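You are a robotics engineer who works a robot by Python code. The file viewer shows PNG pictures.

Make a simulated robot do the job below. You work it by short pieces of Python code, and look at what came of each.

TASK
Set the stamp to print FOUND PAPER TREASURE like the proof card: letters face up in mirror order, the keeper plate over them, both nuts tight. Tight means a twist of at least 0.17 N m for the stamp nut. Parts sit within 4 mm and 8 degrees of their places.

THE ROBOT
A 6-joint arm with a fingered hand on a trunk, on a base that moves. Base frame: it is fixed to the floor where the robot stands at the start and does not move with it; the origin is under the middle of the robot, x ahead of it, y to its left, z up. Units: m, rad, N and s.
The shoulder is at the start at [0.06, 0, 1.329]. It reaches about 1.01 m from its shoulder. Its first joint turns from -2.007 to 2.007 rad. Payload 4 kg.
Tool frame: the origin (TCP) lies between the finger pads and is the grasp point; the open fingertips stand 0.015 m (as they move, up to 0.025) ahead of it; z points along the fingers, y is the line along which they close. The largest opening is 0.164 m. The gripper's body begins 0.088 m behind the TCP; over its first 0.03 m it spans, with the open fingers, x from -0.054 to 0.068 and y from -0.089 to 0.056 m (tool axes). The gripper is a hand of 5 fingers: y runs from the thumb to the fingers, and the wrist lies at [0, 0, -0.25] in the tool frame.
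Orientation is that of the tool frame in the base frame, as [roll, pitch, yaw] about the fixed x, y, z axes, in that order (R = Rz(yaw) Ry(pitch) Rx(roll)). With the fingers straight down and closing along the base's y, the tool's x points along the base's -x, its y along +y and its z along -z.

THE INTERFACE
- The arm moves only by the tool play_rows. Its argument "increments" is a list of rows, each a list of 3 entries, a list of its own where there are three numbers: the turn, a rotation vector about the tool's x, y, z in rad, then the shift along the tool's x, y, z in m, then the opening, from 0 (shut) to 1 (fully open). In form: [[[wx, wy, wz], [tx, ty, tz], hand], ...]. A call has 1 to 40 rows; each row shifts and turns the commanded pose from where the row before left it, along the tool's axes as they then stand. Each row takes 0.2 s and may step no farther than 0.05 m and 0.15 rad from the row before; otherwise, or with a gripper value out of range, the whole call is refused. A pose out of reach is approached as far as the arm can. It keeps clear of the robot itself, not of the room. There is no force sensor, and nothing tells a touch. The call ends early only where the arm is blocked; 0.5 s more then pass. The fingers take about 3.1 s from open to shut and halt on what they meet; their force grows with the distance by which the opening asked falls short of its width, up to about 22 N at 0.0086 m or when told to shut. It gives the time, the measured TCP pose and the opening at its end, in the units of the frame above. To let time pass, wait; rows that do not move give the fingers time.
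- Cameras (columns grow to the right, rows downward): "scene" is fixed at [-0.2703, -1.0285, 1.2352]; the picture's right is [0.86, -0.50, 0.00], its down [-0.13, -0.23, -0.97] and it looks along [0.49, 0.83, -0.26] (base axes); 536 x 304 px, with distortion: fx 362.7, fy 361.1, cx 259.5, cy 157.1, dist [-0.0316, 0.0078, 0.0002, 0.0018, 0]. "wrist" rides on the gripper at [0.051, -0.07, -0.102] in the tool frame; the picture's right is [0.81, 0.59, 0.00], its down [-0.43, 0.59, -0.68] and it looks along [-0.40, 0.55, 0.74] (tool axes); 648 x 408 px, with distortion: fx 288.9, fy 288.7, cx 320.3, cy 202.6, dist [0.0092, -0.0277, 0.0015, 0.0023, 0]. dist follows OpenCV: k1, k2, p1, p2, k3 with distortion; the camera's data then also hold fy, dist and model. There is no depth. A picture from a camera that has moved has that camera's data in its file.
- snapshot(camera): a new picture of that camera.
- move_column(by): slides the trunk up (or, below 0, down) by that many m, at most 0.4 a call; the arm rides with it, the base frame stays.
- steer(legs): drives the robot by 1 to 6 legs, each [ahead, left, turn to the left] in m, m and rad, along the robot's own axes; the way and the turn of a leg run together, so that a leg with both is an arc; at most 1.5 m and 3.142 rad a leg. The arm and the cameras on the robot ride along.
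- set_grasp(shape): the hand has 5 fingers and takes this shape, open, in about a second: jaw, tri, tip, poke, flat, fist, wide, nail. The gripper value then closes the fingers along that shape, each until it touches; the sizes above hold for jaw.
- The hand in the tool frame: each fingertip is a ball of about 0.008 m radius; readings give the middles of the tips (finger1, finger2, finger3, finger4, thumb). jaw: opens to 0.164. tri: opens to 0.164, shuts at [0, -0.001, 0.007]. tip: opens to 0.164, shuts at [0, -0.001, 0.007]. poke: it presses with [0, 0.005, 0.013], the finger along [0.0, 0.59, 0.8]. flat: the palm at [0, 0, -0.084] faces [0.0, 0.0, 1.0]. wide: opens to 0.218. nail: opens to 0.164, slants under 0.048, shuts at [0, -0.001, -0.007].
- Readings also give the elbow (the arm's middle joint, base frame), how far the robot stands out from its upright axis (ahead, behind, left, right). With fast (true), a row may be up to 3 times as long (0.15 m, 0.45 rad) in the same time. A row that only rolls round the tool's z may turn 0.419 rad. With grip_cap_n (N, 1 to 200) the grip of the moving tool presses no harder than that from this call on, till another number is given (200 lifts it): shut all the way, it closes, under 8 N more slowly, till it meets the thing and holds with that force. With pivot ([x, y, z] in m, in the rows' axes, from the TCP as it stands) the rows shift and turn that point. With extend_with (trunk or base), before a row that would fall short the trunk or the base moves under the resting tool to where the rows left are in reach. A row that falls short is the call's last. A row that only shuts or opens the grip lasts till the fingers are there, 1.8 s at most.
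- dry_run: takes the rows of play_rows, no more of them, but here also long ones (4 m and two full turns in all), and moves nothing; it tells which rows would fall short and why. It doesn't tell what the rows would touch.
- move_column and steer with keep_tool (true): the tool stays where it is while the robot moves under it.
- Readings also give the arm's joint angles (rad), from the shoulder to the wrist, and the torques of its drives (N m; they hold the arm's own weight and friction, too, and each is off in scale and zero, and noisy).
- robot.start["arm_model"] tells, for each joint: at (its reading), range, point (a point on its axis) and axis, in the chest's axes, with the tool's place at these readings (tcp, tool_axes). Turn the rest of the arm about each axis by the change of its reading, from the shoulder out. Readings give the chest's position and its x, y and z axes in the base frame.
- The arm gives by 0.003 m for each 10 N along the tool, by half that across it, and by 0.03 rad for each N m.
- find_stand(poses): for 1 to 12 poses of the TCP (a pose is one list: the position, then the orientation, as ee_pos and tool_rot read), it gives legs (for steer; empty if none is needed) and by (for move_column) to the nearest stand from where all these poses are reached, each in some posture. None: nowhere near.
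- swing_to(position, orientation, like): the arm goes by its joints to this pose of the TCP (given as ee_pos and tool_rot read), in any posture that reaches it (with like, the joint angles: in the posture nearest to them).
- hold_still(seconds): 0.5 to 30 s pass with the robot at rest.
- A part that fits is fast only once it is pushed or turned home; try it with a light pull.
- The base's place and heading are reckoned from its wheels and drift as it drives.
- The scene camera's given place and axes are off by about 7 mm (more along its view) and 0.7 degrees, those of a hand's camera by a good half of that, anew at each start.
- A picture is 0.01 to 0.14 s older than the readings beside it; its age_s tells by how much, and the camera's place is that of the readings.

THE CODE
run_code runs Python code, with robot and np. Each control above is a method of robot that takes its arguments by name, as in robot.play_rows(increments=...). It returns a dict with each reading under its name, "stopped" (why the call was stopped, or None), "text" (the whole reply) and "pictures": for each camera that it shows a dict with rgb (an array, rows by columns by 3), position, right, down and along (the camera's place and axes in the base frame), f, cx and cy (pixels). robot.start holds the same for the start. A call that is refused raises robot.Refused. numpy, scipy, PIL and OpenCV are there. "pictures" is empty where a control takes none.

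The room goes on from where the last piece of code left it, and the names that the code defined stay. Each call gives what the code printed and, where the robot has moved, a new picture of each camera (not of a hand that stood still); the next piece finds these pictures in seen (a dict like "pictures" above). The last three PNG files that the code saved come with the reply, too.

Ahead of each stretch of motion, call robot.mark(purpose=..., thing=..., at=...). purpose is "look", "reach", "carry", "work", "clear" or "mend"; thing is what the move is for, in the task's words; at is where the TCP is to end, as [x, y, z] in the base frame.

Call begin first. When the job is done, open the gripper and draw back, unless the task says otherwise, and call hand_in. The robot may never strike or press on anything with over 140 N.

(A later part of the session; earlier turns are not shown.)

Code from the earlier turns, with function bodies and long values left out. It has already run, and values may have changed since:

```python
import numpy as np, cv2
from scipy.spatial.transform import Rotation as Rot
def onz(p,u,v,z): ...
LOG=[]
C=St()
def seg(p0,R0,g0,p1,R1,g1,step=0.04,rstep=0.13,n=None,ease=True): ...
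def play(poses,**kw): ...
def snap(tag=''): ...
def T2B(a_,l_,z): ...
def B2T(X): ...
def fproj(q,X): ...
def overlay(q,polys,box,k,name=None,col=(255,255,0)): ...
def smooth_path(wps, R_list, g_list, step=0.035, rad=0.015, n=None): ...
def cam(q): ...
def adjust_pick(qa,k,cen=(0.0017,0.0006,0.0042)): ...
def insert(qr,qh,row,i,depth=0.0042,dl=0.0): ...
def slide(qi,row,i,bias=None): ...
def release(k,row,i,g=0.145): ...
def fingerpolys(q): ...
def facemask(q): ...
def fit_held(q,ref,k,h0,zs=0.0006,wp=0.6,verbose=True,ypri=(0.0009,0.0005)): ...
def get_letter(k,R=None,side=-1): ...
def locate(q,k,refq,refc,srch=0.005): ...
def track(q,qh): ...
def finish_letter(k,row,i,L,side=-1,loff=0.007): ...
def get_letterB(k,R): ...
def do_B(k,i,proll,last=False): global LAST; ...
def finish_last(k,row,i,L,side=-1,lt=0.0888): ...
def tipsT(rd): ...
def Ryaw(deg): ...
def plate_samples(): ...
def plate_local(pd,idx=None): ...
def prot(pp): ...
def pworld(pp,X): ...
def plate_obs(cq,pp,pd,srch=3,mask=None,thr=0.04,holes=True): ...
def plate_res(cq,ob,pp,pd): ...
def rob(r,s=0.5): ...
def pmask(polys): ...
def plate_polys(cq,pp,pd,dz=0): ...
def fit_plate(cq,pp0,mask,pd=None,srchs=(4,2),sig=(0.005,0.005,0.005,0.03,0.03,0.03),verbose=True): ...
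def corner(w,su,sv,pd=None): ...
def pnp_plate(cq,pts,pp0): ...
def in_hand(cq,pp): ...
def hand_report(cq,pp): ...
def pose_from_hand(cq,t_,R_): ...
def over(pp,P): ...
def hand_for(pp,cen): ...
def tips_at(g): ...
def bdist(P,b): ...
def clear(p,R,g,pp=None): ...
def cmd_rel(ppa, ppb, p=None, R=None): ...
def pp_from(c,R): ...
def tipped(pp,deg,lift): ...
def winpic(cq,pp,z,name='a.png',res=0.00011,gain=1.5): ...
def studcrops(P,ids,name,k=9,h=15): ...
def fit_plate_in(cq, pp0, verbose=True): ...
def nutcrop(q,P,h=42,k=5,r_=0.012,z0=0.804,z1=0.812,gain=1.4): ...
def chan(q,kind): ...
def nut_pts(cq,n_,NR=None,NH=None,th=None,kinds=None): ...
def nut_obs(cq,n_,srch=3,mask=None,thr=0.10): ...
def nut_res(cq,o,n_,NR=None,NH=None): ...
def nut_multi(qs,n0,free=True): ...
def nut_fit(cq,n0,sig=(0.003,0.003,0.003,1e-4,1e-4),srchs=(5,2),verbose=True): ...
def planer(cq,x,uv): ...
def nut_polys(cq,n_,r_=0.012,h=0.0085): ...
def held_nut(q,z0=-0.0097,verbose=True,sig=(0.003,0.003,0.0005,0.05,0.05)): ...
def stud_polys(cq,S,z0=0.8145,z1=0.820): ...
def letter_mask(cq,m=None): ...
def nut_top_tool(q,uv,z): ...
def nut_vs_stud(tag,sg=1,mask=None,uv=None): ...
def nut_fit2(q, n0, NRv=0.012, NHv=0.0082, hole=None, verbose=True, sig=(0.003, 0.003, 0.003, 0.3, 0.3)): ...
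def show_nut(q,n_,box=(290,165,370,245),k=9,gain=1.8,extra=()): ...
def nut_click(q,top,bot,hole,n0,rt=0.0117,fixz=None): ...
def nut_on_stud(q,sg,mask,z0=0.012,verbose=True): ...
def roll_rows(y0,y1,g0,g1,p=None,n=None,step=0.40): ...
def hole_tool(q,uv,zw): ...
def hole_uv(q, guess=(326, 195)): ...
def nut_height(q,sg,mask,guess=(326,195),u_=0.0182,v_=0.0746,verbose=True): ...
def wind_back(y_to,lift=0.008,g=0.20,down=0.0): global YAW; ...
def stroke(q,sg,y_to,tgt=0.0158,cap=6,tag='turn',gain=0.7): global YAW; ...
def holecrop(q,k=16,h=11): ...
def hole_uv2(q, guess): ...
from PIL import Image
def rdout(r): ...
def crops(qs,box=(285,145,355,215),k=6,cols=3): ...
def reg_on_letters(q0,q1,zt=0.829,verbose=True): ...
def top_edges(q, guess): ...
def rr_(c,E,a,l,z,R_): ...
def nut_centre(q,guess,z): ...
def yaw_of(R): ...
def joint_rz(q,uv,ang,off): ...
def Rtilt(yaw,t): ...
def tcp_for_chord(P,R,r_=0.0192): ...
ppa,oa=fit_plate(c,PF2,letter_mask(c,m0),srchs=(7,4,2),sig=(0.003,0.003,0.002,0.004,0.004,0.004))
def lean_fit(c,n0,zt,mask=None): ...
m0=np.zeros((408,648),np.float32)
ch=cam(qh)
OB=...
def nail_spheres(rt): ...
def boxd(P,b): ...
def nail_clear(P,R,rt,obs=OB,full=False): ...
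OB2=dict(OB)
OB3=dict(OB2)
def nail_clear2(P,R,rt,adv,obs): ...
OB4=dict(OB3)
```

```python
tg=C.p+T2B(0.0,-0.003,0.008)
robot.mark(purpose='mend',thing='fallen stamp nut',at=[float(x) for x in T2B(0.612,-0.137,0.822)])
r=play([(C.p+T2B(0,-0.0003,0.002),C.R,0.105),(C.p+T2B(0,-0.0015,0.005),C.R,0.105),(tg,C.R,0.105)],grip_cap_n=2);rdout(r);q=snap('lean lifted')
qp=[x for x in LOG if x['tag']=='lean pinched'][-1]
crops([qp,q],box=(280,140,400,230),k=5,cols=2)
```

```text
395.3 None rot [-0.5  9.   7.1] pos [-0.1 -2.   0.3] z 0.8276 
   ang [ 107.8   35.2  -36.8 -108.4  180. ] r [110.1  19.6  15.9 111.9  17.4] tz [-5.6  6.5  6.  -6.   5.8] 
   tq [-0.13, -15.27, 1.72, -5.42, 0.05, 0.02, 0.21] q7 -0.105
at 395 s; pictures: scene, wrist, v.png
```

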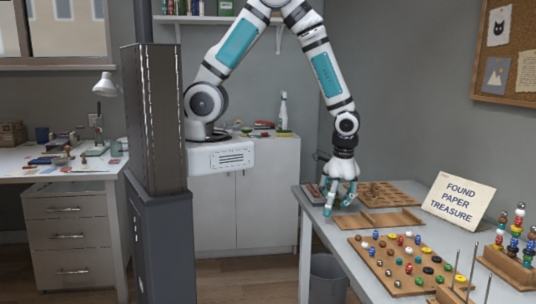

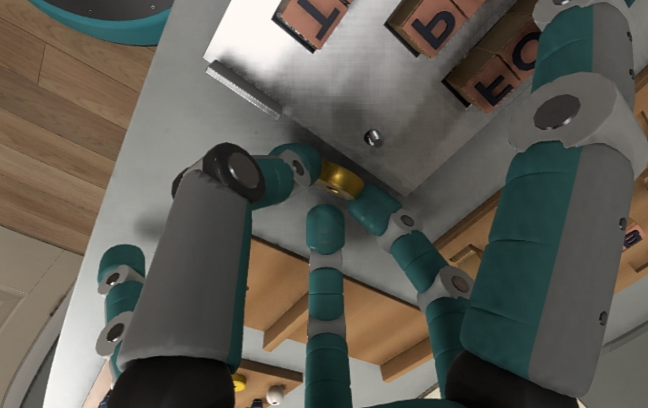

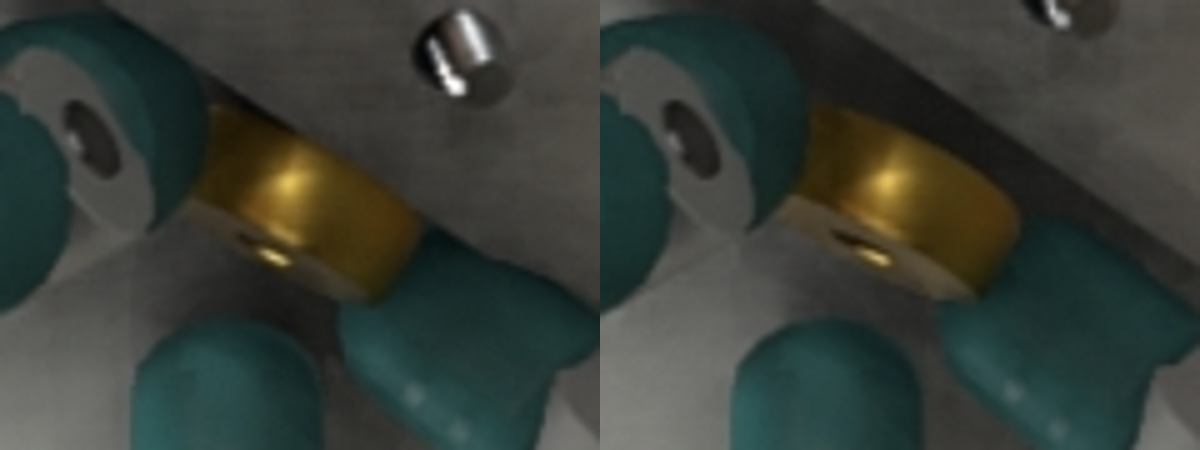

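```python
tg=T2B(0.601,-0.1395,0.829)
robot.mark(purpose='mend',thing='fallen stamp nut',at=[float(x) for x in tg])
path=smooth_path([C.p,T2B(0.516,-0.053,0.852),T2B(0.598,-0.136,0.852),tg],[C.R,Ryaw(-88)],[0.105,0.105],n=16)
print(max(np.linalg.norm(Rot.from_matrix(a[1].T@b[1]).as_rotvec()) for a,b in zip(path,path[1:])))
def tip_clear(p,R,obs):
    S=np.array([[0.0113,0.0155,0.007,0.009],[-0.0097,0.0135,0.007,0.009],[0,-0.018,0.007,0.009],[0.107,-0.035,-0.005,0.009],[-0.107,-0.035,-0.005,0.009],[0.0072,-0.0023,0.007,0.0127]])
    W=B2T(S[:,:3]@R.T+p);D=np.array([boxd(W,b)-S[:,3] for b in obs.values()]);return [(list(obs)[i],float(round(1000*D[i,j],1))) for j,i in enumerate(D.argmin(0))]
ok=True
for p,R,g in path:
    cl=tip_clear(p+T2B(-0.0005,-0.0025,0),R,OB4);print(B2T(p).round(3),cl);ok&=min(x[1] for x in cl)>-1.5
if ok:
    r=play(path);YAW=-88;rdout(r);q=snap('lean over board')
```

```text
0.10894206705446267
[ 0.513 -0.048  0.831] [('stamp', 7.7), ('stamp', 24.3), ('stamp', 7.2), ('far', 12.3), ('board', 23.4), ('stamp', 2.5)]
[ 0.513 -0.049  0.836] [('stamp', 12.9), ('stamp', 27.6), ('stamp', 11.5), ('far', 16.1), ('board', 29.6), ('stamp', 7.4)]
[ 0.515 -0.051  0.843] [('stamp', 20.5), ('stamp', 33.3), ('stamp', 18.0), ('far', 22.7), ('board', 37.6), ('stamp', 14.6)]
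[ 0.521 -0.057  0.848] [('stamp', 29.0), ('board', 39.8), ('stamp', 24.7), ('far', 26.9), ('board', 42.0), ('stamp', 22.0)]
[ 0.528 -0.065  0.85 ] [('stamp', 37.7), ('rail', 35.3), ('stamp', 30.8), ('far', 34.1), ('board', 43.9), ('stamp', 29.2)]
[ 0.537 -0.074  0.852] [('rail', 31.6), ('rail', 26.6), ('stamp', 36.9), ('far', 46.4), ('board', 44.3), ('stamp', 36.8)]
[ 0.546 -0.084  0.852] [('rail', 23.3), ('rail', 19.3), ('stamp', 43.5), ('spares', 33.5), ('board', 43.7), ('rail', 28.5)]
[ 0.556 -0.094  0.852] [('rail', 18.2), ('rail', 16.0), ('rail', 32.4), ('spares', 25.5), ('board', 42.5), ('rail', 19.8)]
[ 0.566 -0.103  0.852] [('rail', 20.1), ('rail', 15.7), ('rail', 23.6), ('spares', 24.1), ('board', 41.3), ('rail', 14.8)]
[ 0.575 -0.113  0.852] [('rail', 24.8), ('rail', 15.7), ('rail', 18.7), ('spares', 22.6), ('peg1', 39.8), ('rail', 15.2)]
[ 0.584 -0.122  0.851] [('board', 29.5), ('rail', 16.8), ('rail', 17.3), ('spares', 20.9), ('peg1', 36.2), ('rail', 19.3)]
[ 0.592 -0.13   0.849] [('board', 27.6), ('rail', 18.4), ('rail', 20.0), ('spares', 24.6), ('peg1', 32.8), ('rail', 23.8)]
[ 0.598 -0.136  0.845] [('board', 23.8), ('rail', 19.0), ('rail', 22.6), ('rail2', 30.4), ('peg1', 28.8), ('board', 20.2)]
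[ 0.6   -0.138  0.838] [('board', 16.8), ('rail', 15.9), ('board', 16.9), ('rail2', 19.5), ('peg1', 23.3), ('board', 13.2)]
[ 0.601 -0.139  0.832] [('board', 11.2), ('board', 11.1), ('board', 11.2), ('rail2', 11.9), ('peg1', 19.8), ('board', 7.5)]
[ 0.601 -0.14   0.829] [('board', 7.7), ('board', 7.7), ('board', 7.7), ('rail2', 7.8), ('peg1', 18.3), ('board', 4.0)]
399.0 None rot [-0.1 -2.1  6.8] pos [-0.6 -0.8  0. ] z 0.829 
   ang [ 107.8   35.2  -36.8 -107.7  180. ] r [109.8  19.6  15.9 110.8  17.4] tz [-4.2  6.5  6.  -3.4  5.8] 
   tq [0.55, -19.46, 1.74, -6.65, 0.11, -0.12, 0.19] q7 1.253
at 399 s; pictures: scene, wrist
```

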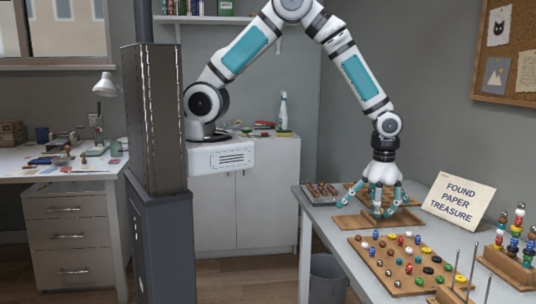

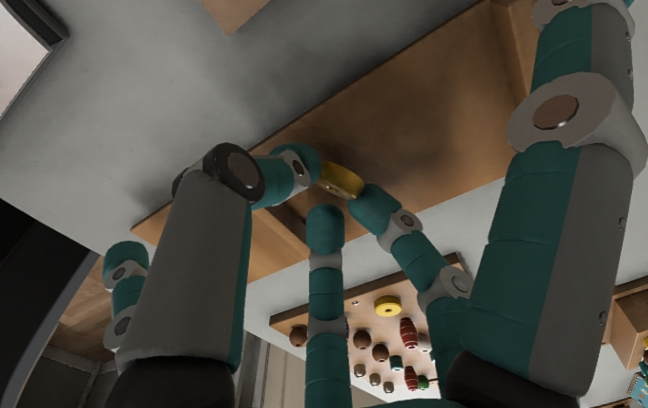

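```python
uu=T2B(np.cos(np.radians(20)),np.sin(np.radians(20)),0);p0=C.p.copy();Z=np.array([0,0,1.])
fin=p0+0.0048*uu-0.0075*Z
robot.mark(purpose='mend',thing='fallen stamp nut',at=[float(x) for x in fin])
r=play([(p0-0.0025*Z,C.R,0.105),(p0+0.0004*uu-0.0043*Z,C.R,0.105),(p0+0.0025*uu-0.006*Z,C.R,0.105),(fin,C.R,0.105),(fin,C.R,0.105)]);rdout(r);q=snap('lean down')
crops([LOG[-2],q],box=(280,140,400,230),k=5,cols=2)
```

```text
400.2 None rot [-0.1 -2.1  6.8] pos [-1.5 -1.7  1.6] z 0.8231 
   ang [ 107.8   35.2  -36.8 -107.7  180. ] r [109.8  19.6  15.9 110.8  17.4] tz [-4.2  6.5  6.  -3.4  5.8] 
   tq [0.28, -19.59, 1.68, -6.01, 0.03, -0.14, 0.14] q7 1.257
at 400 s; pictures: scene, wrist, v.png
```

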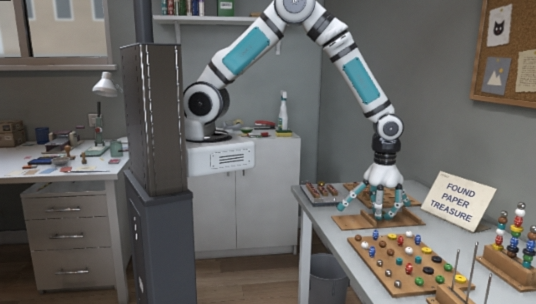

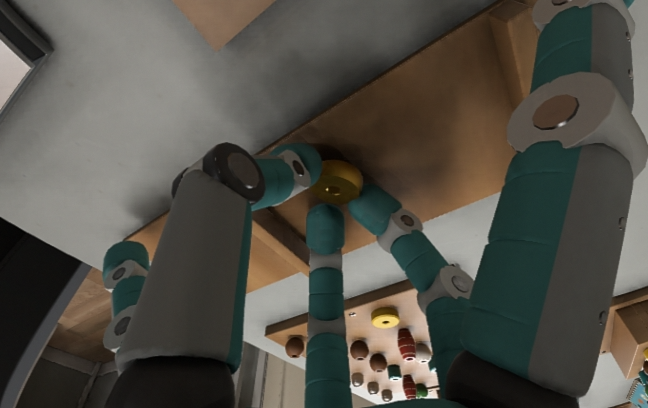

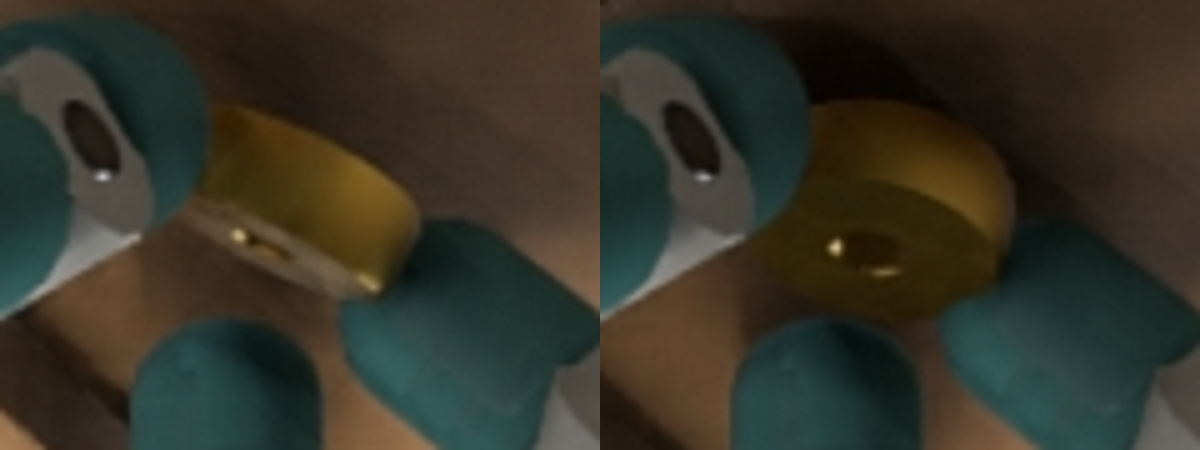

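```python
p0=C.p.copy();tg=T2B(0.6155,-0.1345,0.853)
robot.mark(purpose='mend',thing='fallen stamp nut',at=[float(x) for x in tg])
path=[(p0,C.R,0.15),(p0,C.R,0.20),(p0+0.002*Z,C.R,0.25)]+seg(p0+0.002*Z,C.R,0.25,tg,C.R,0.5,n=5)
r=play(path)
r=robot.set_grasp(shape='nail');C.last=r;C.g=1.0
rdout(r);q=snap('nut1 flat')
c=cam(q);Image.fromarray(q['rgb']).resize((1296,816),Image.BICUBIC).save('v.png')
```

```text
403.9 None rot [-0.1 -2.1  6.8] pos [-0.2 -2.5  2. ] z 0.855 
   ang [ 108.2   36.4  -36.  -107.6  180.6] r [118.4  88.2  88.4 118.6  88.6] tz [-11.4   6.7   6.8 -11.5   7. ] 
   tq [0.14, -19.63, 1.77, -6.94, 0.07, -0.14, 0.15] q7 1.269
at 404 s; pictures: scene, wrist, v.png
```

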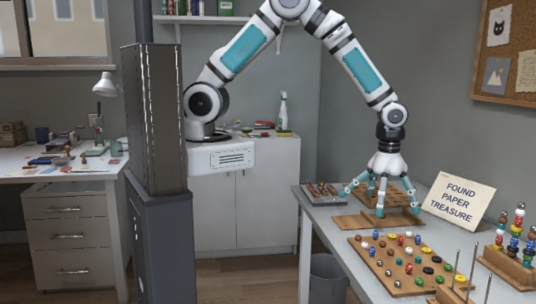

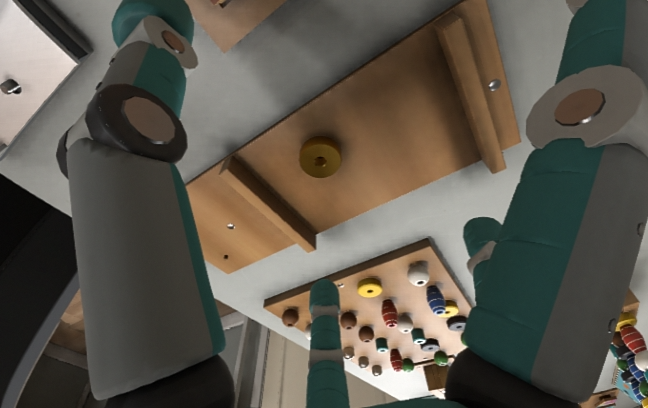

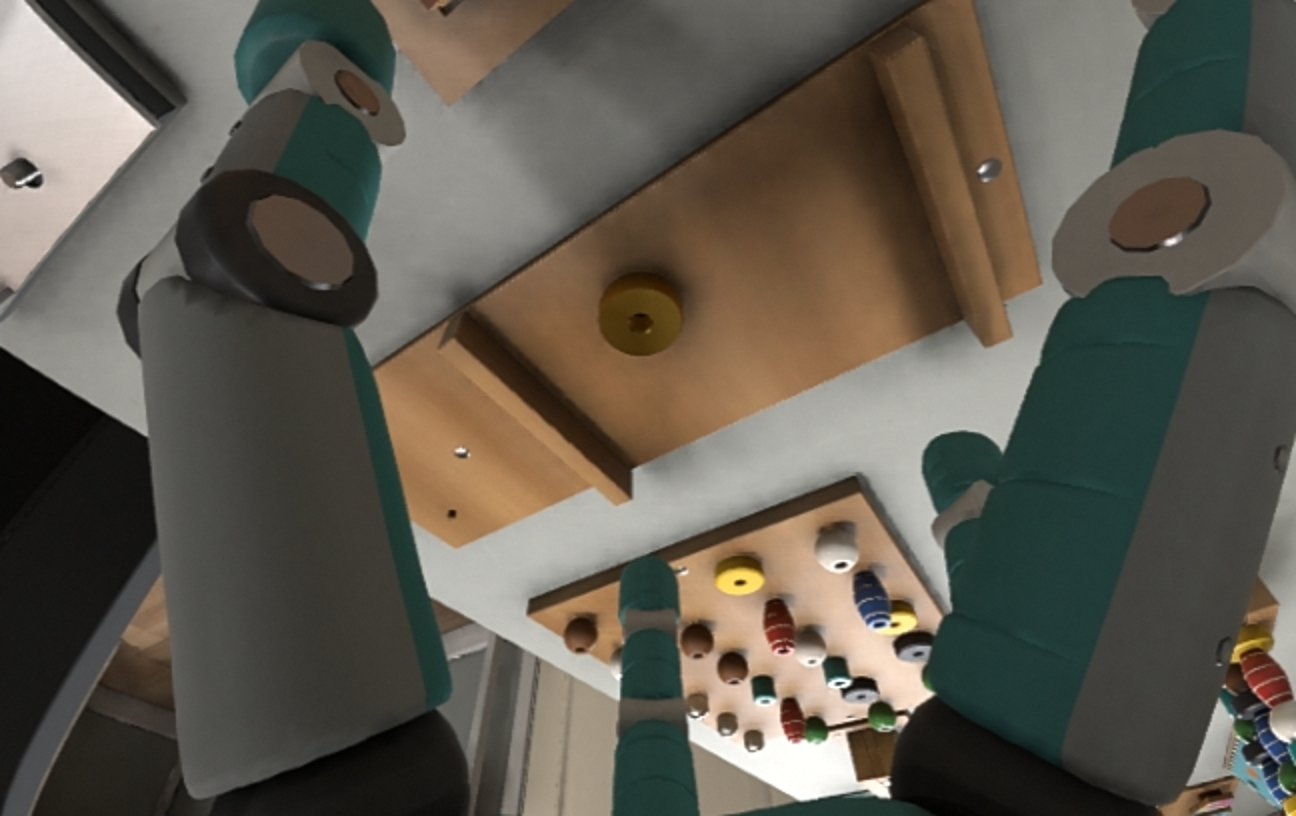

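```python
X=B2T(onz(c,320,160.5,0.8138));print(X)
n4=nut_fit(c,np.r_[X[:2],0.8138,0,0],sig=(0.003,0.003,0.0004,1e-4,1e-4))
_=overlay(q,nut_polys(c,n4),(290,125,350,190),10,'v.png')
print('TCP',B2T(c['tp']).round(4),'cmd',B2T(C.p).round(4))
for nm,uv,z in [('rail1 end top',(219.5,174),0.8195),('rail1 far end',(315.5,250),0.8195),('rail2 end top',(462.5,19),0.8195),('rail2 far end',(493,174),0.8195),('board corner',(520,143),0.8053),('tray corner',(225,52),0.8105),('pin2',(494.5,85),0.806)]:
    print(nm,B2T(onz(c,*uv,z)).round(4))
OB5=dict(OB3);OB5.pop('pin2')
for yw in(-96,-92,-88,-84): print(yw,{k:(v[0],float(v[1])) for k,v in nail_clear(np.r_[n4[:2],0.8045],Ryaw(yw),0.0252,OB5,full=True).items()})
```

```text
[ 0.6114 -0.1389  0.8138]
nut [ 0.6111 -0.1393  0.8138] tilt [-0.  0.] top in tool [-5.4  2.2 40.4] n 66 med 0.15
TCP [ 0.6164 -0.1369  0.8543] cmd [ 0.6155 -0.1345  0.853 ]
rail1 end top [ 0.5601 -0.1112  0.8195]
rail1 far end [ 0.5668 -0.2002  0.8195]
rail2 end top [ 0.6984 -0.1105  0.8195]
rail2 far end [ 0.6916 -0.1989  0.8195]
board corner [ 0.7128 -0.1984  0.8053]
tray corner [ 0.6069 -0.0673  0.8105]
pin2 [ 0.7074 -0.1539  0.806 ]
-96 {'f2': ('rail2', 43.2), 'f3': ('rail', 1.2), 'th': ('spares', 18.3), 'f1': ('rail2', 13.4), 'f4': ('peg1', 28.1)}
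-92 {'f2': ('rail2', 39.8), 'f3': ('rail', 3.6), 'th': ('tray', 18.7), 'f1': ('rail2', 11.5), 'f4': ('peg1', 20.2)}
-88 {'f2': ('rail2', 36.7), 'f3': ('rail', 6.3), 'th': ('tray', 18.7), 'f1': ('rail2', 10.9), 'f4': ('peg1', 12.3)}
-84 {'f2': ('rail2', 33.7), 'f3': ('rail', 9.1), 'th': ('tray', 18.9), 'f1': ('rail2', 12.9), 'f4': ('peg1', 4.5)}
at 404 s; pictures: v.png
```

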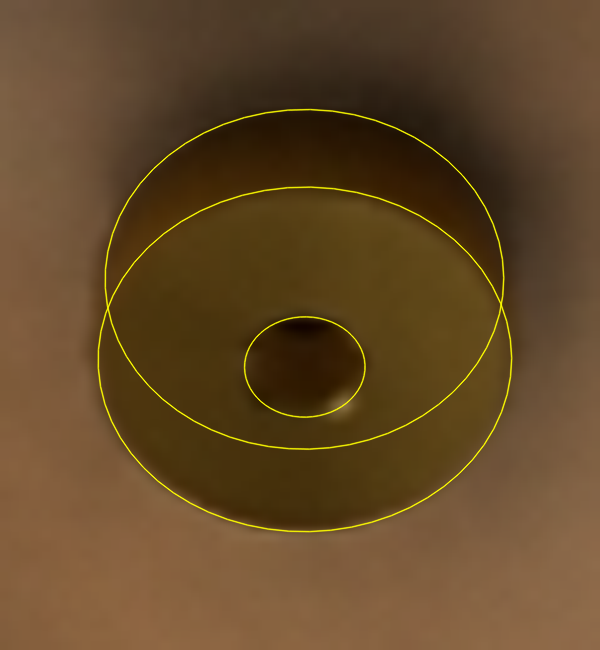

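```python
tg=T2B(0.6111+0.0003,-0.1393+0.0020,0.8040)
robot.mark(purpose='reach',thing='stamp nut',at=[float(x) for x in tg])
p0=C.p.copy();n=20;path=[]
zs=np.r_[np.linspace(p0[2],0.8425,12)[1:],0.840,0.836,0.830,0.823,0.816,0.811,0.807,0.805,0.804]
for i in range(n):
    w=min(1,(i+1)/11);p=p0+(tg-p0)*w;p[2]=zs[i];path.append((p,C.R,1.0+(0.21-1.0)*min(1,(i+1)/12)))
r=play(path,grip_cap_n=200);rdout(r);q=snap('nut1 around');c=cam(q)
X=B2T(onz(c,330,208,0.8138))
n5=nut_fit(c,np.r_[n4[:2],0.8138,0,0],sig=(0.003,0.003,0.0006,1e-4,1e-4),srchs=(7,4,2))
print('TCP',B2T(c['tp']).round(4))
_=overlay(q,nut_polys(c,n5),(260,150,410,270),7,'v.png')
```

```text
408.4 None rot [-1.8 -0.4  6.8] pos [ 1.1 -1.7  0.2] z 0.8042 
   ang [ 108.1   34.   -35.6 -108.5  180.5] r [117.4  25.2  25.6 117.8  24.7] tz [-10.2  -8.4  -7.9 -10.4  -7.7] 
   tq [-0.72, -18.12, 1.86, -4.83, 0.1, -0.04, 0.2] q7 1.264
nut [ 0.612  -0.1387  0.8137] tilt [-0.  0.] top in tool [-0.5 -0.5 -8.9] n 37 med 0.27
TCP [ 0.6126 -0.1393  0.8048]
at 408 s; pictures: scene, wrist, v.png
```

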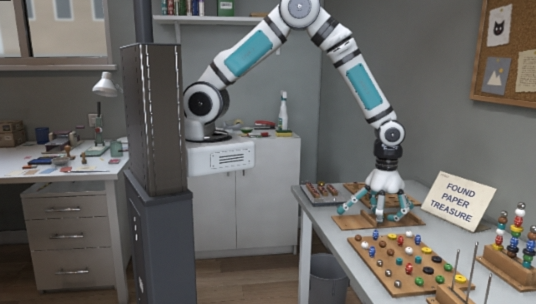

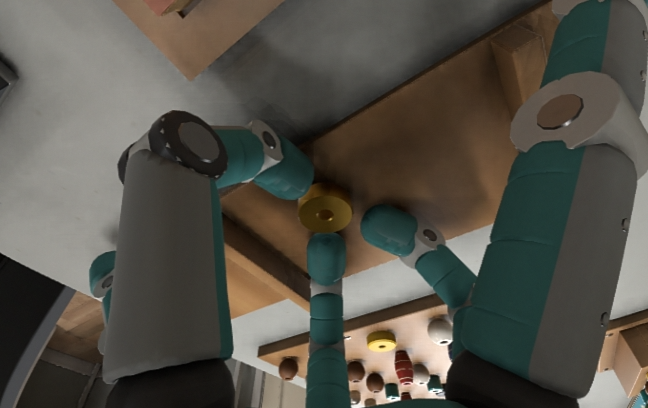

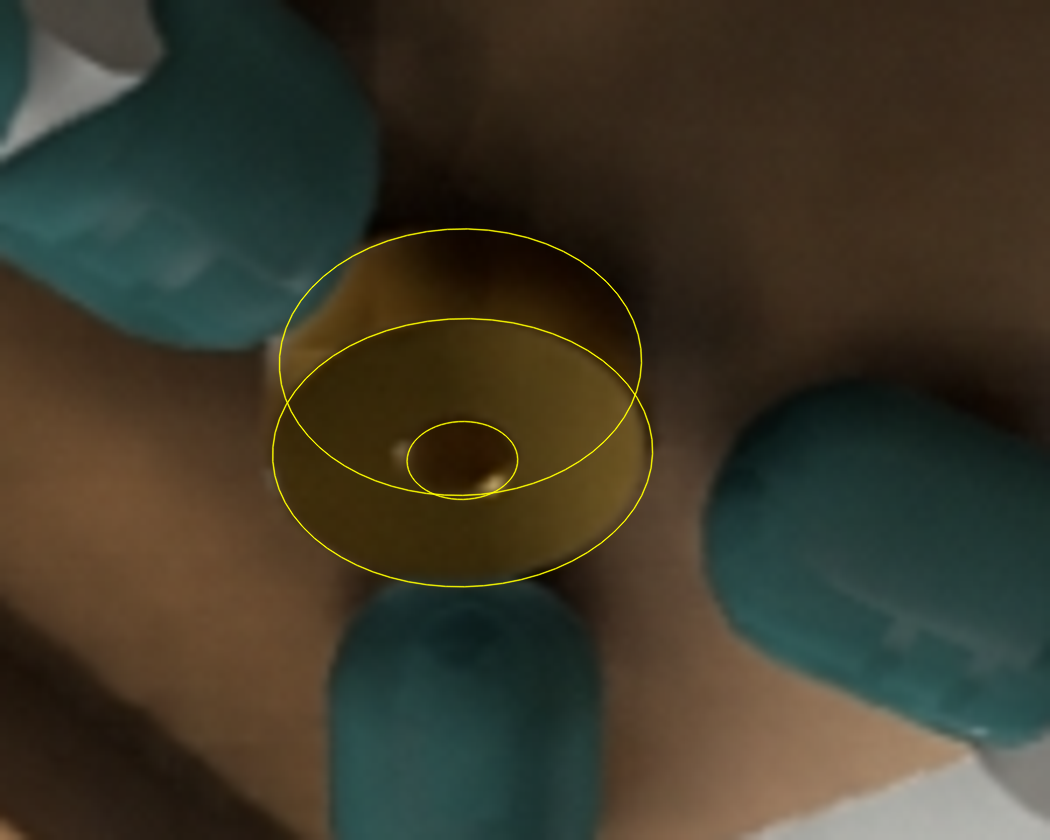

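```python
p0=C.p.copy()
robot.mark(purpose='reach',thing='stamp nut',at=[float(x) for x in p0])
r=play([(p0,C.R,0.0),(p0,C.R,0.0),(p0,C.R,0.0)],grip_cap_n=4);rdout(r)
robot.mark(purpose='carry',thing='stamp nut',at=[float(x) for x in T2B(0.5143,-0.0158,0.8185)])
r=play([(p0+0.003*Z,C.R,0.0),(p0+0.009*Z,C.R,0.0),(p0+0.016*Z,C.R,0.0)]);rdout(r);q=snap('nut1 lifted')
n6,t6=held_nut(q,z0=-0.009)
_=overlay(q,nut_polys(cam(q),n6),(260,150,410,270),7,'v.png')
```

```text
409.5 None rot [-1.8 -0.4  6.8] pos [ 1.  -1.3 -0.2] z 0.8038 
   ang [ 108.4   37.2  -35.6 -107.8  179.1] r [114.9  18.7  18.2 117.2  19.2] tz [-6.9 -7.8 -7.2 -9.7 -7.4] 
   tq [-0.02, -18.85, 1.69, -5.41, 0.09, -0.06, 0.17] q7 1.264
410.5 None rot [-0.2  1.1  7.8] pos [-0.9 -0.3 -0. ] z 0.82 
   ang [ 107.7   36.4  -36.6 -107.4  179.1] r [103.7  19.   18.4 105.9  19.2] tz [-0.8 -7.6 -7.7 -0.5 -7.4] 
   tq [-0.28, -19.82, 1.83, -6.86, -0.04, -0.04, 0.21] q7 1.262
nut [ 0.6102 -0.1377  0.829 ] tilt [-1.9  0.1] top in tool [-0.6  0.1 -8.6] n 30 med 0.11
at 411 s; pictures: scene, wrist, v.png
```

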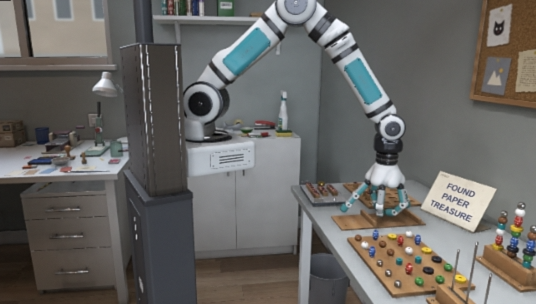

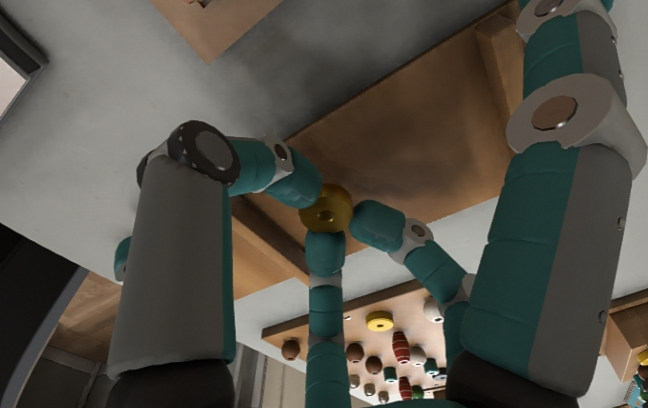

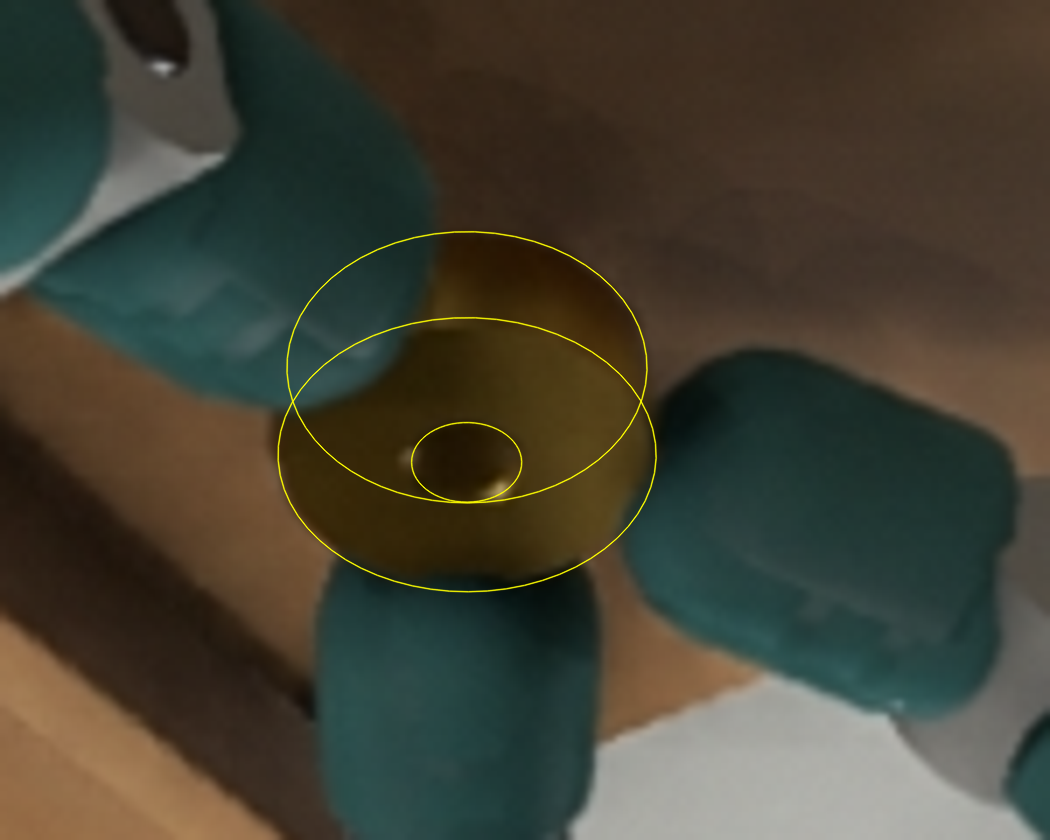

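```python
r=robot.hold_still(seconds=1.5);C.last=r;rdout(r);q2=snap('nut1 lifted')
n6,t6=held_nut(q2,z0=-0.009)
qs=[x for x in LOG if x['tag'] in('nut2 lifted','nut2 over stud','nut2 low','nut1 around','nut1 lifted')]
print([x['tag'] for x in qs])
crops(qs,box=(285,170,375,260),k=5,cols=3)
```

```text
412.0 None rot [-0.6  0.2  7.8] pos [-0.5 -0.3 -0.1] z 0.8199 
   ang [ 107.9   36.4  -38.5 -107.4  179.1] r [103.4  19.   18.8 105.9  19.2] tz [-0.2 -7.6 -7.8 -0.5 -7.4] 
   tq [0.13, -20.2, 1.81, -6.64, 0.07, -0.12, 0.16] q7 1.262
nut [ 0.6105 -0.1375  0.8291] tilt [-3.3  0.1] top in tool [-0.6 -0.2 -8.7] n 28 med 0.12
['nut2 lifted', 'nut2 over stud', 'nut2 low', 'nut1 around', 'nut1 lifted', 'nut1 lifted']
at 412 s; pictures: scene, wrist, v.png
```

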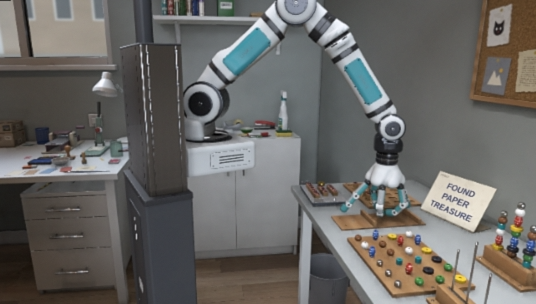

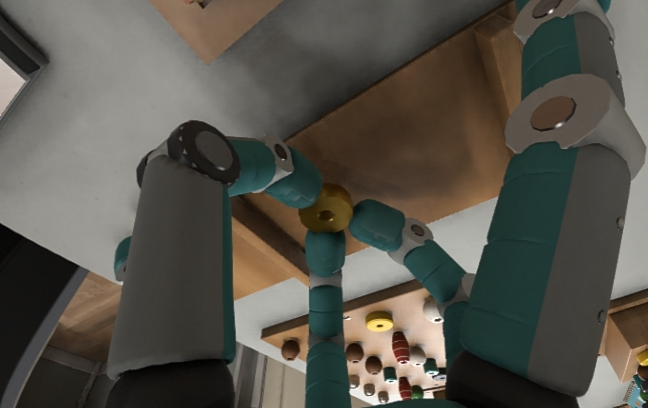

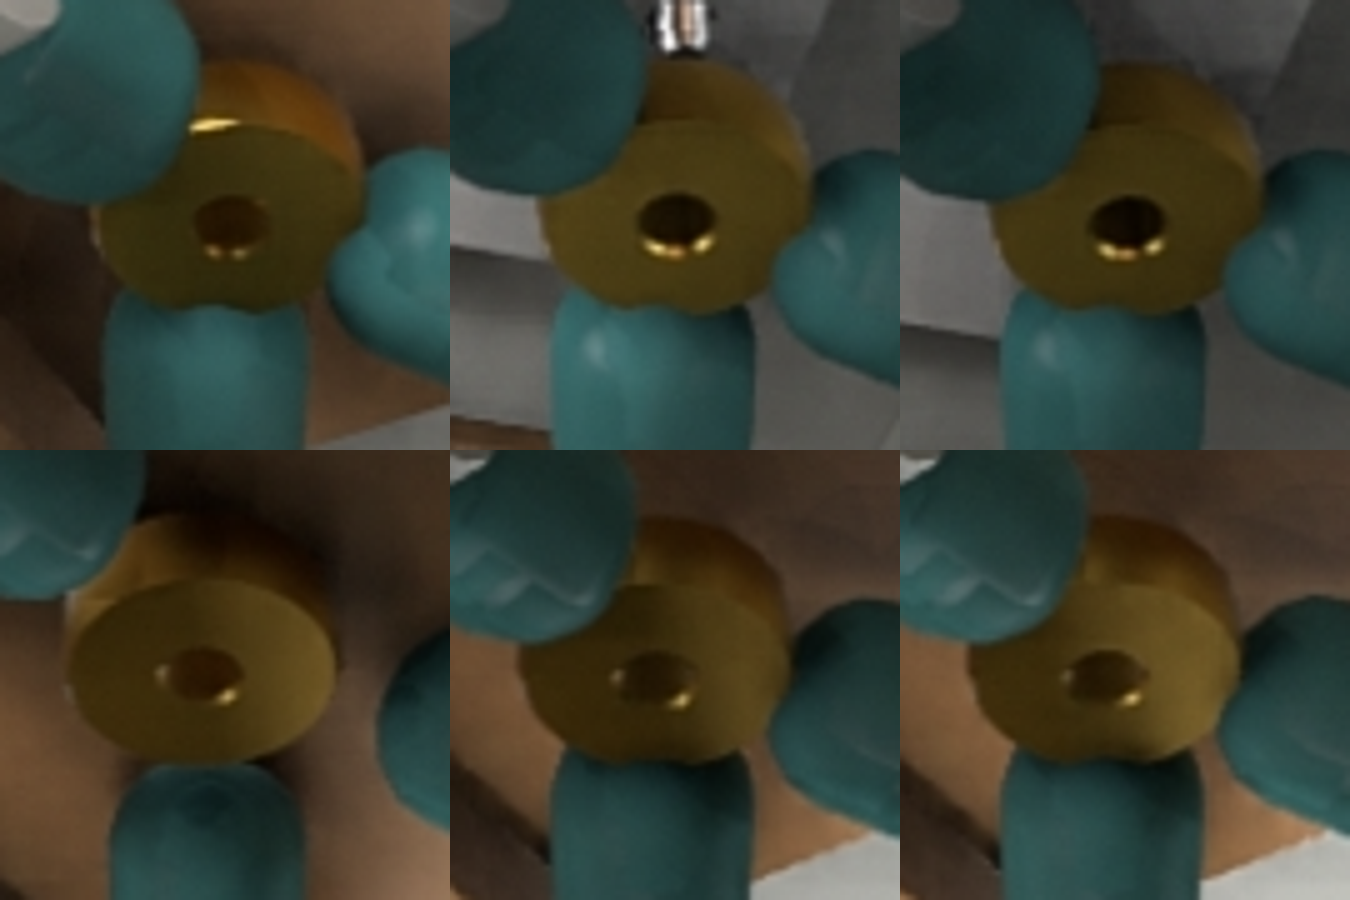

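```python
HT=np.array([-0.0005,-0.0001,-0.0087])
tg=T2B(0.5143+0.0012,-0.0158+0.002,0.8345)
robot.mark(purpose='carry',thing='stamp nut',at=[float(x) for x in T2B(0.5143,-0.0158,0.8185)])
path=smooth_path([C.p,T2B(0.608,-0.133,0.855),T2B(0.517,-0.016,0.855),tg],[C.R,Ryaw(-45)],[0.0,0.0],n=15)
ok=True
for p,R,g in path:
    cl=nail_clear2(B2T(p)+[-0.001,-0.002,0],R,0.0185,0.85,OB4);m=min(v[1] for v in cl.values());print(B2T(p).round(3),min(cl.items(),key=lambda kv:kv[1][1]));ok&=m>2
if ok:
    r=play(path,grip_cap_n=3.2);YAW=-45;rdout(r);q=snap('nut1 over stud')
    Image.fromarray(q['rgb']).resize((1296,816),Image.BICUBIC).save('v.png')
```

```text
[ 0.611 -0.137  0.825] ('f1', ('rail2', 3.9))
[ 0.61  -0.136  0.832] ('f1', ('rail2', 10.4))
[ 0.609 -0.134  0.843] ('f1', ('rail2', 21.4))
[ 0.603 -0.126  0.851] ('f1', ('spares', 25.4))
[ 0.593 -0.114  0.854] ('f1', ('spares', 17.9))
[ 0.583 -0.101  0.855] ('f1', ('spares', 17.4))
[ 0.572 -0.087  0.855] ('f1', ('spares', 17.5))
[ 0.561 -0.072  0.855] ('f1', ('spares', 17.5))
[ 0.55  -0.058  0.855] ('f1', ('spares', 17.8))
[ 0.539 -0.045  0.855] ('f1', ('spares', 23.9))
[ 0.53  -0.033  0.854] ('f1', ('spares', 33.6))
[ 0.522 -0.022  0.852] ('th', ('mid', 31.5))
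[ 0.517 -0.015  0.847] ('th', ('mid', 24.8))
[ 0.516 -0.014  0.839] ('th', ('mid', 17.3))
[ 0.516 -0.014  0.834] ('th', ('mid', 13.0))
415.3 None rot [4.9 5.4 6.3] pos [-1.  -1.4  2.1] z 0.8366 
   ang [ 107.5   35.9  -38.5 -107.7  179.1] r [105.1  18.4  18.8 106.1  19.2] tz [-1.3 -8.2 -7.8 -2.3 -7.4] 
   tq [-0.06, -15.75, 1.73, -5.06, 0.14, -0.15, 0.12] q7 0.74
at 415 s; pictures: scene, wrist, v.png
```

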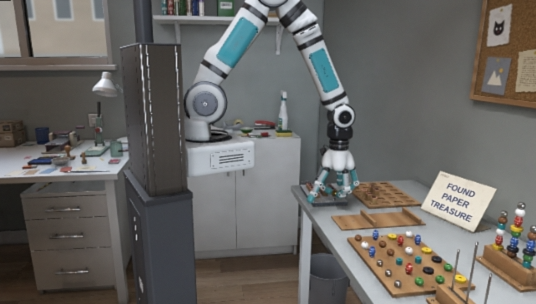

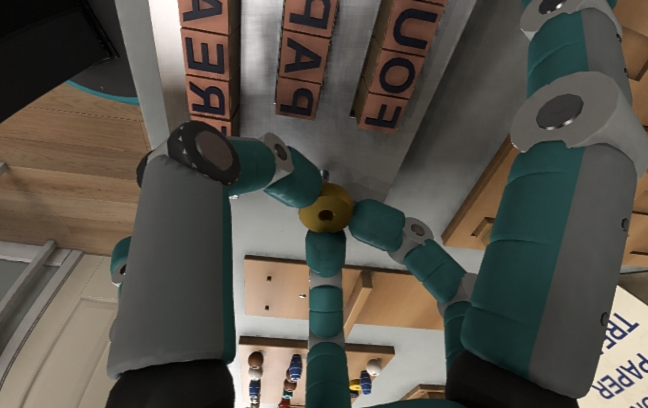

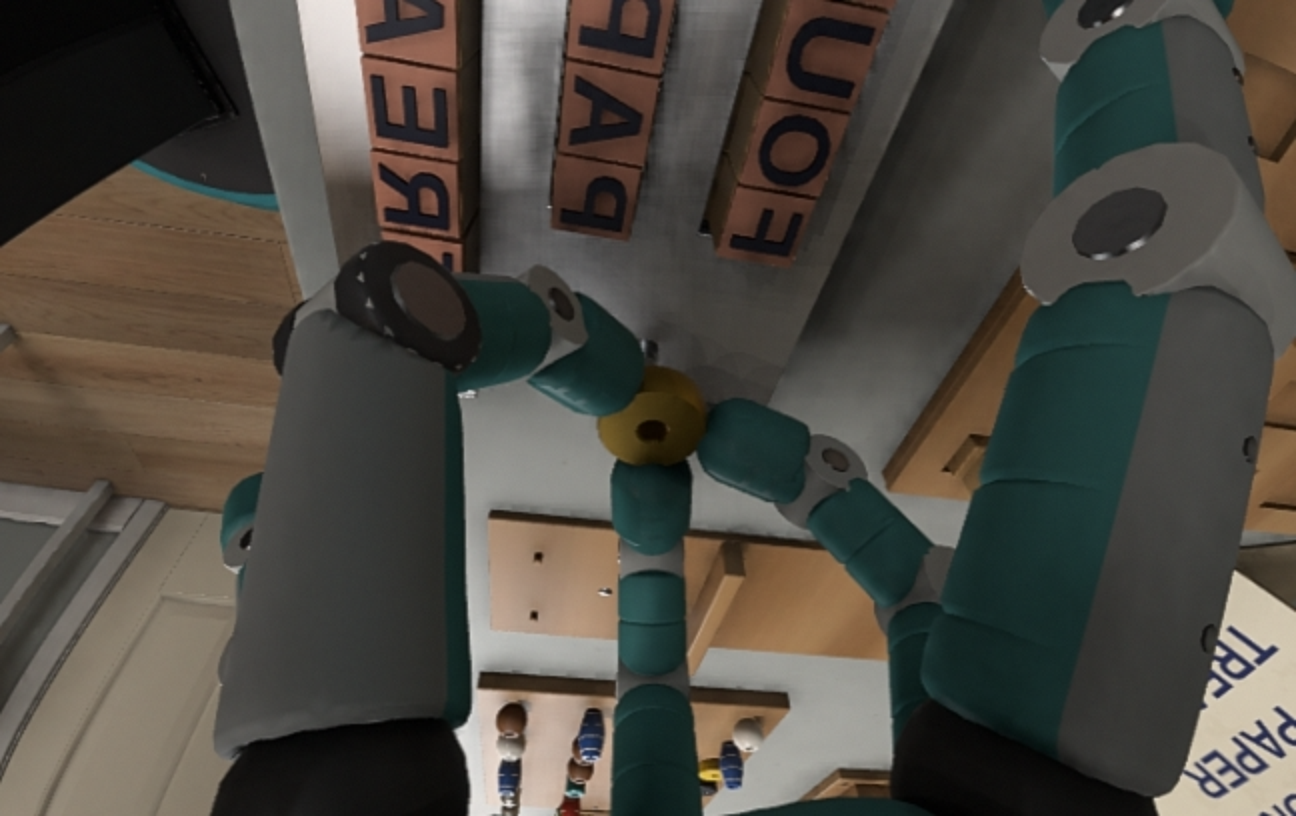

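```python
qr=[x for x in LOG if x['tag']=='lean around'][-1];cr=cam(qr)
ppr,_=fit_plate(cr,ppa,letter_mask(cr,m0),srchs=(7,4,2),sig=(0.003,0.003,0.002,0.003,0.003,0.003))
hole=B2T(pworld(ppr,np.array([[0.018,-0.0742,0]]))[0]);print('hole',hole.round(4))
def cyl(cq,P,r_=0.003,h=0.0067):
    t=np.linspace(0,2*np.pi,40);return [fproj(cq,np.array([T2B(P[0]+r_*np.cos(x),P[1]+r_*np.sin(x),P[2]+z) for x in t])) for z in(0,h)]
ims=[]
for tg_ in('lean near','lean around','lean lifted','nut1 flat'):
    x=[y for y in LOG if y['tag']==tg_][-1];cx=cam(x)
    if tg_!='nut1 flat':
        pp_,_=fit_plate(cx,ppa,letter_mask(cx,m0),srchs=(7,4,2),sig=(0.003,0.003,0.002,0.003,0.003,0.003));x['ppa']=pp_
    else: pp_=ppa
    h_=B2T(pworld(pp_,np.array([[0.018,-0.0742,0]]))[0]);uv=fproj(cx,T2B(*h_)+[0,0,0.003])[0].round().astype(int);uv[0]=max(uv[0],18)
    ims.append(overlay(x,cyl(cx,h_),(uv[0]-18,uv[1]-18,uv[0]+18,uv[1]+18),16))
Image.fromarray(np.vstack([np.hstack(ims[:2]),np.hstack(ims[2:])])).save('v.png')
```

```text
plate [0.4968 0.0576 0.8149] tilt deg [-0.17  0.04] yaw -1.26 n 95 med 0.14
hole [ 0.5131 -0.017   0.8151]
plate [0.4965 0.0585 0.8145] tilt deg [-0.2   0.07] yaw -1.26 n 120 med 0.12
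plate [0.4968 0.0576 0.8149] tilt deg [-0.17  0.04] yaw -1.26 n 95 med 0.14
plate [0.4973 0.0582 0.8151] tilt deg [-0.16  0.04] yaw -1.2 n 110 med 0.13
at 415 s; pictures: v.png
```

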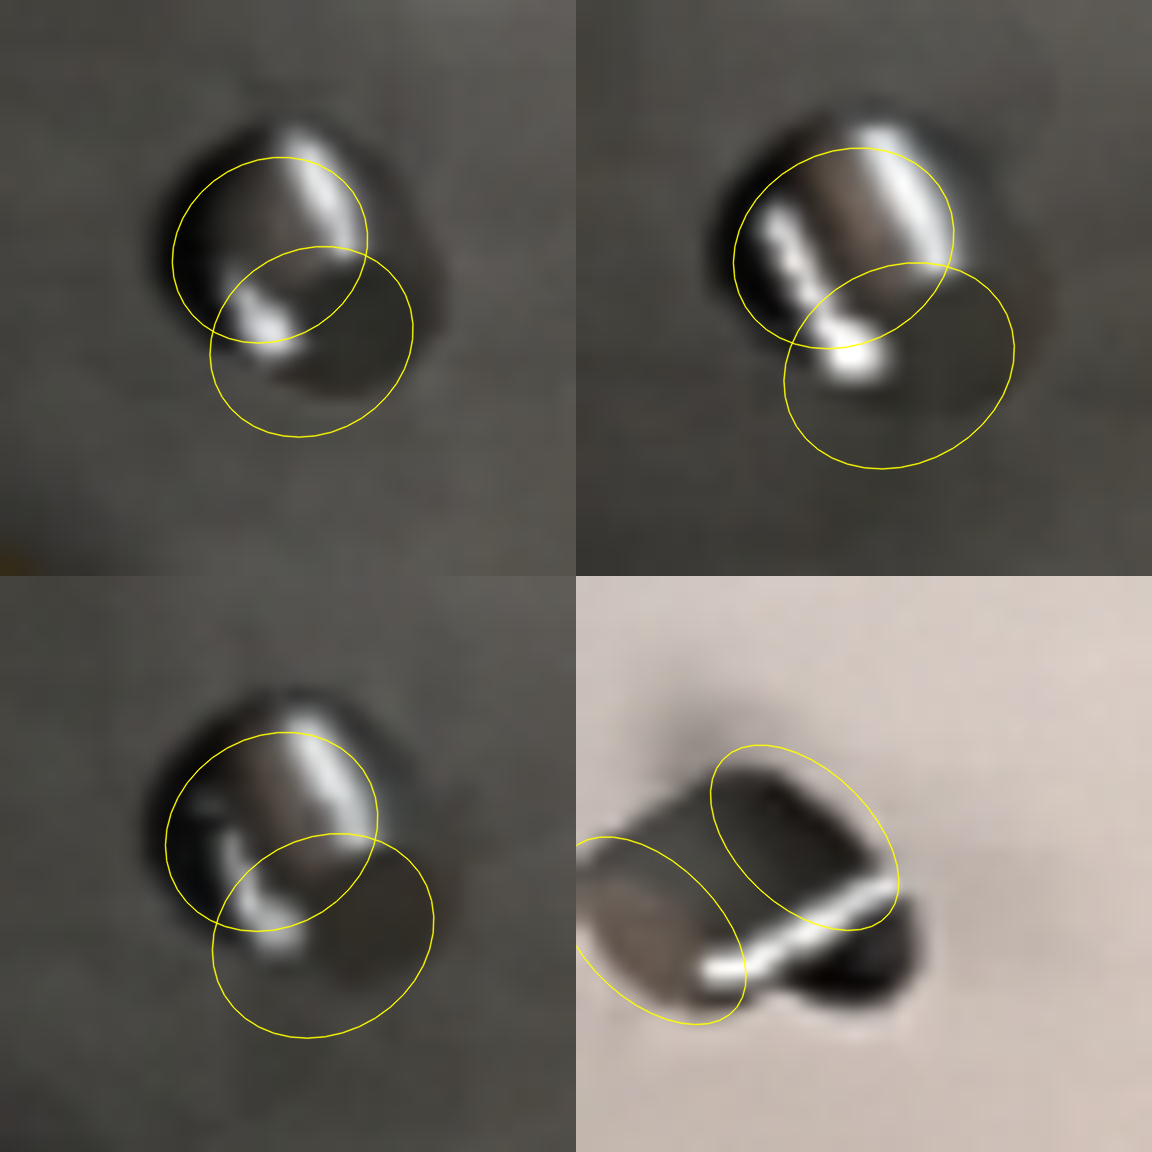

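```python
offs=[]
for tg_,pt in(('lean near',(352,310)),('lean around',(948-576,325)),('lean lifted',(368,900-576))):
    x=[y for y in LOG if y['tag']==tg_][-1];cx=cam(x);h_=B2T(pworld(x['ppa'],np.array([[0.018,-0.0742,0]]))[0]);uv=fproj(cx,T2B(*h_)+[0,0,0.003])[0].round().astype(int)
    px=(np.array(pt)+0.5)/16-0.5+uv-18
    for hh in(0.006,0.007): print(tg_,hh,((B2T(onz(cx,*px,h_[2]+hh))-h_)*1000).round(2))
    offs.append(B2T(onz(cx,*px,h_[2]+0.0065))-h_)
so_=np.mean(offs,0);so_[2]=0;print(so_)
ims=[]
for tg_ in('lean near','lean around','lean lifted','lean hover'):
    x=[y for y in LOG if y['tag']==tg_][-1];cx=cam(x)
    if 'ppa' not in x: continue
    h_=B2T(pworld(x['ppa'],np.array([[0.018,-0.0742,0]]))[0]);uv=fproj(cx,T2B(*h_)+[0,0,0.003])[0].round().astype(int)
    y=dict(x);y['rgb']=(255*np.clip((x['rgb']/255.-0.05)*3,0,1)).astype(np.uint8)
    ims.append(overlay(y,cyl(cx,h_+so_,h=0.0065),(uv[0]-16,uv[1]-16,uv[0]+16,uv[1]+16),13))
Image.fromarray(np.hstack(ims)).save('v.png')
```

```text
lean near 0.006 [0.64 1.3  6.  ]
lean near 0.007 [0.18 1.52 7.  ]
lean around 0.006 [0.63 1.45 6.  ]
lean around 0.007 [0.06 1.7  7.  ]
lean lifted 0.006 [0.64 1.35 6.  ]
lean lifted 0.007 [0.13 1.56 7.  ]
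[0.0004 0.0015 0.    ]
at 415 s; pictures: v.png
```

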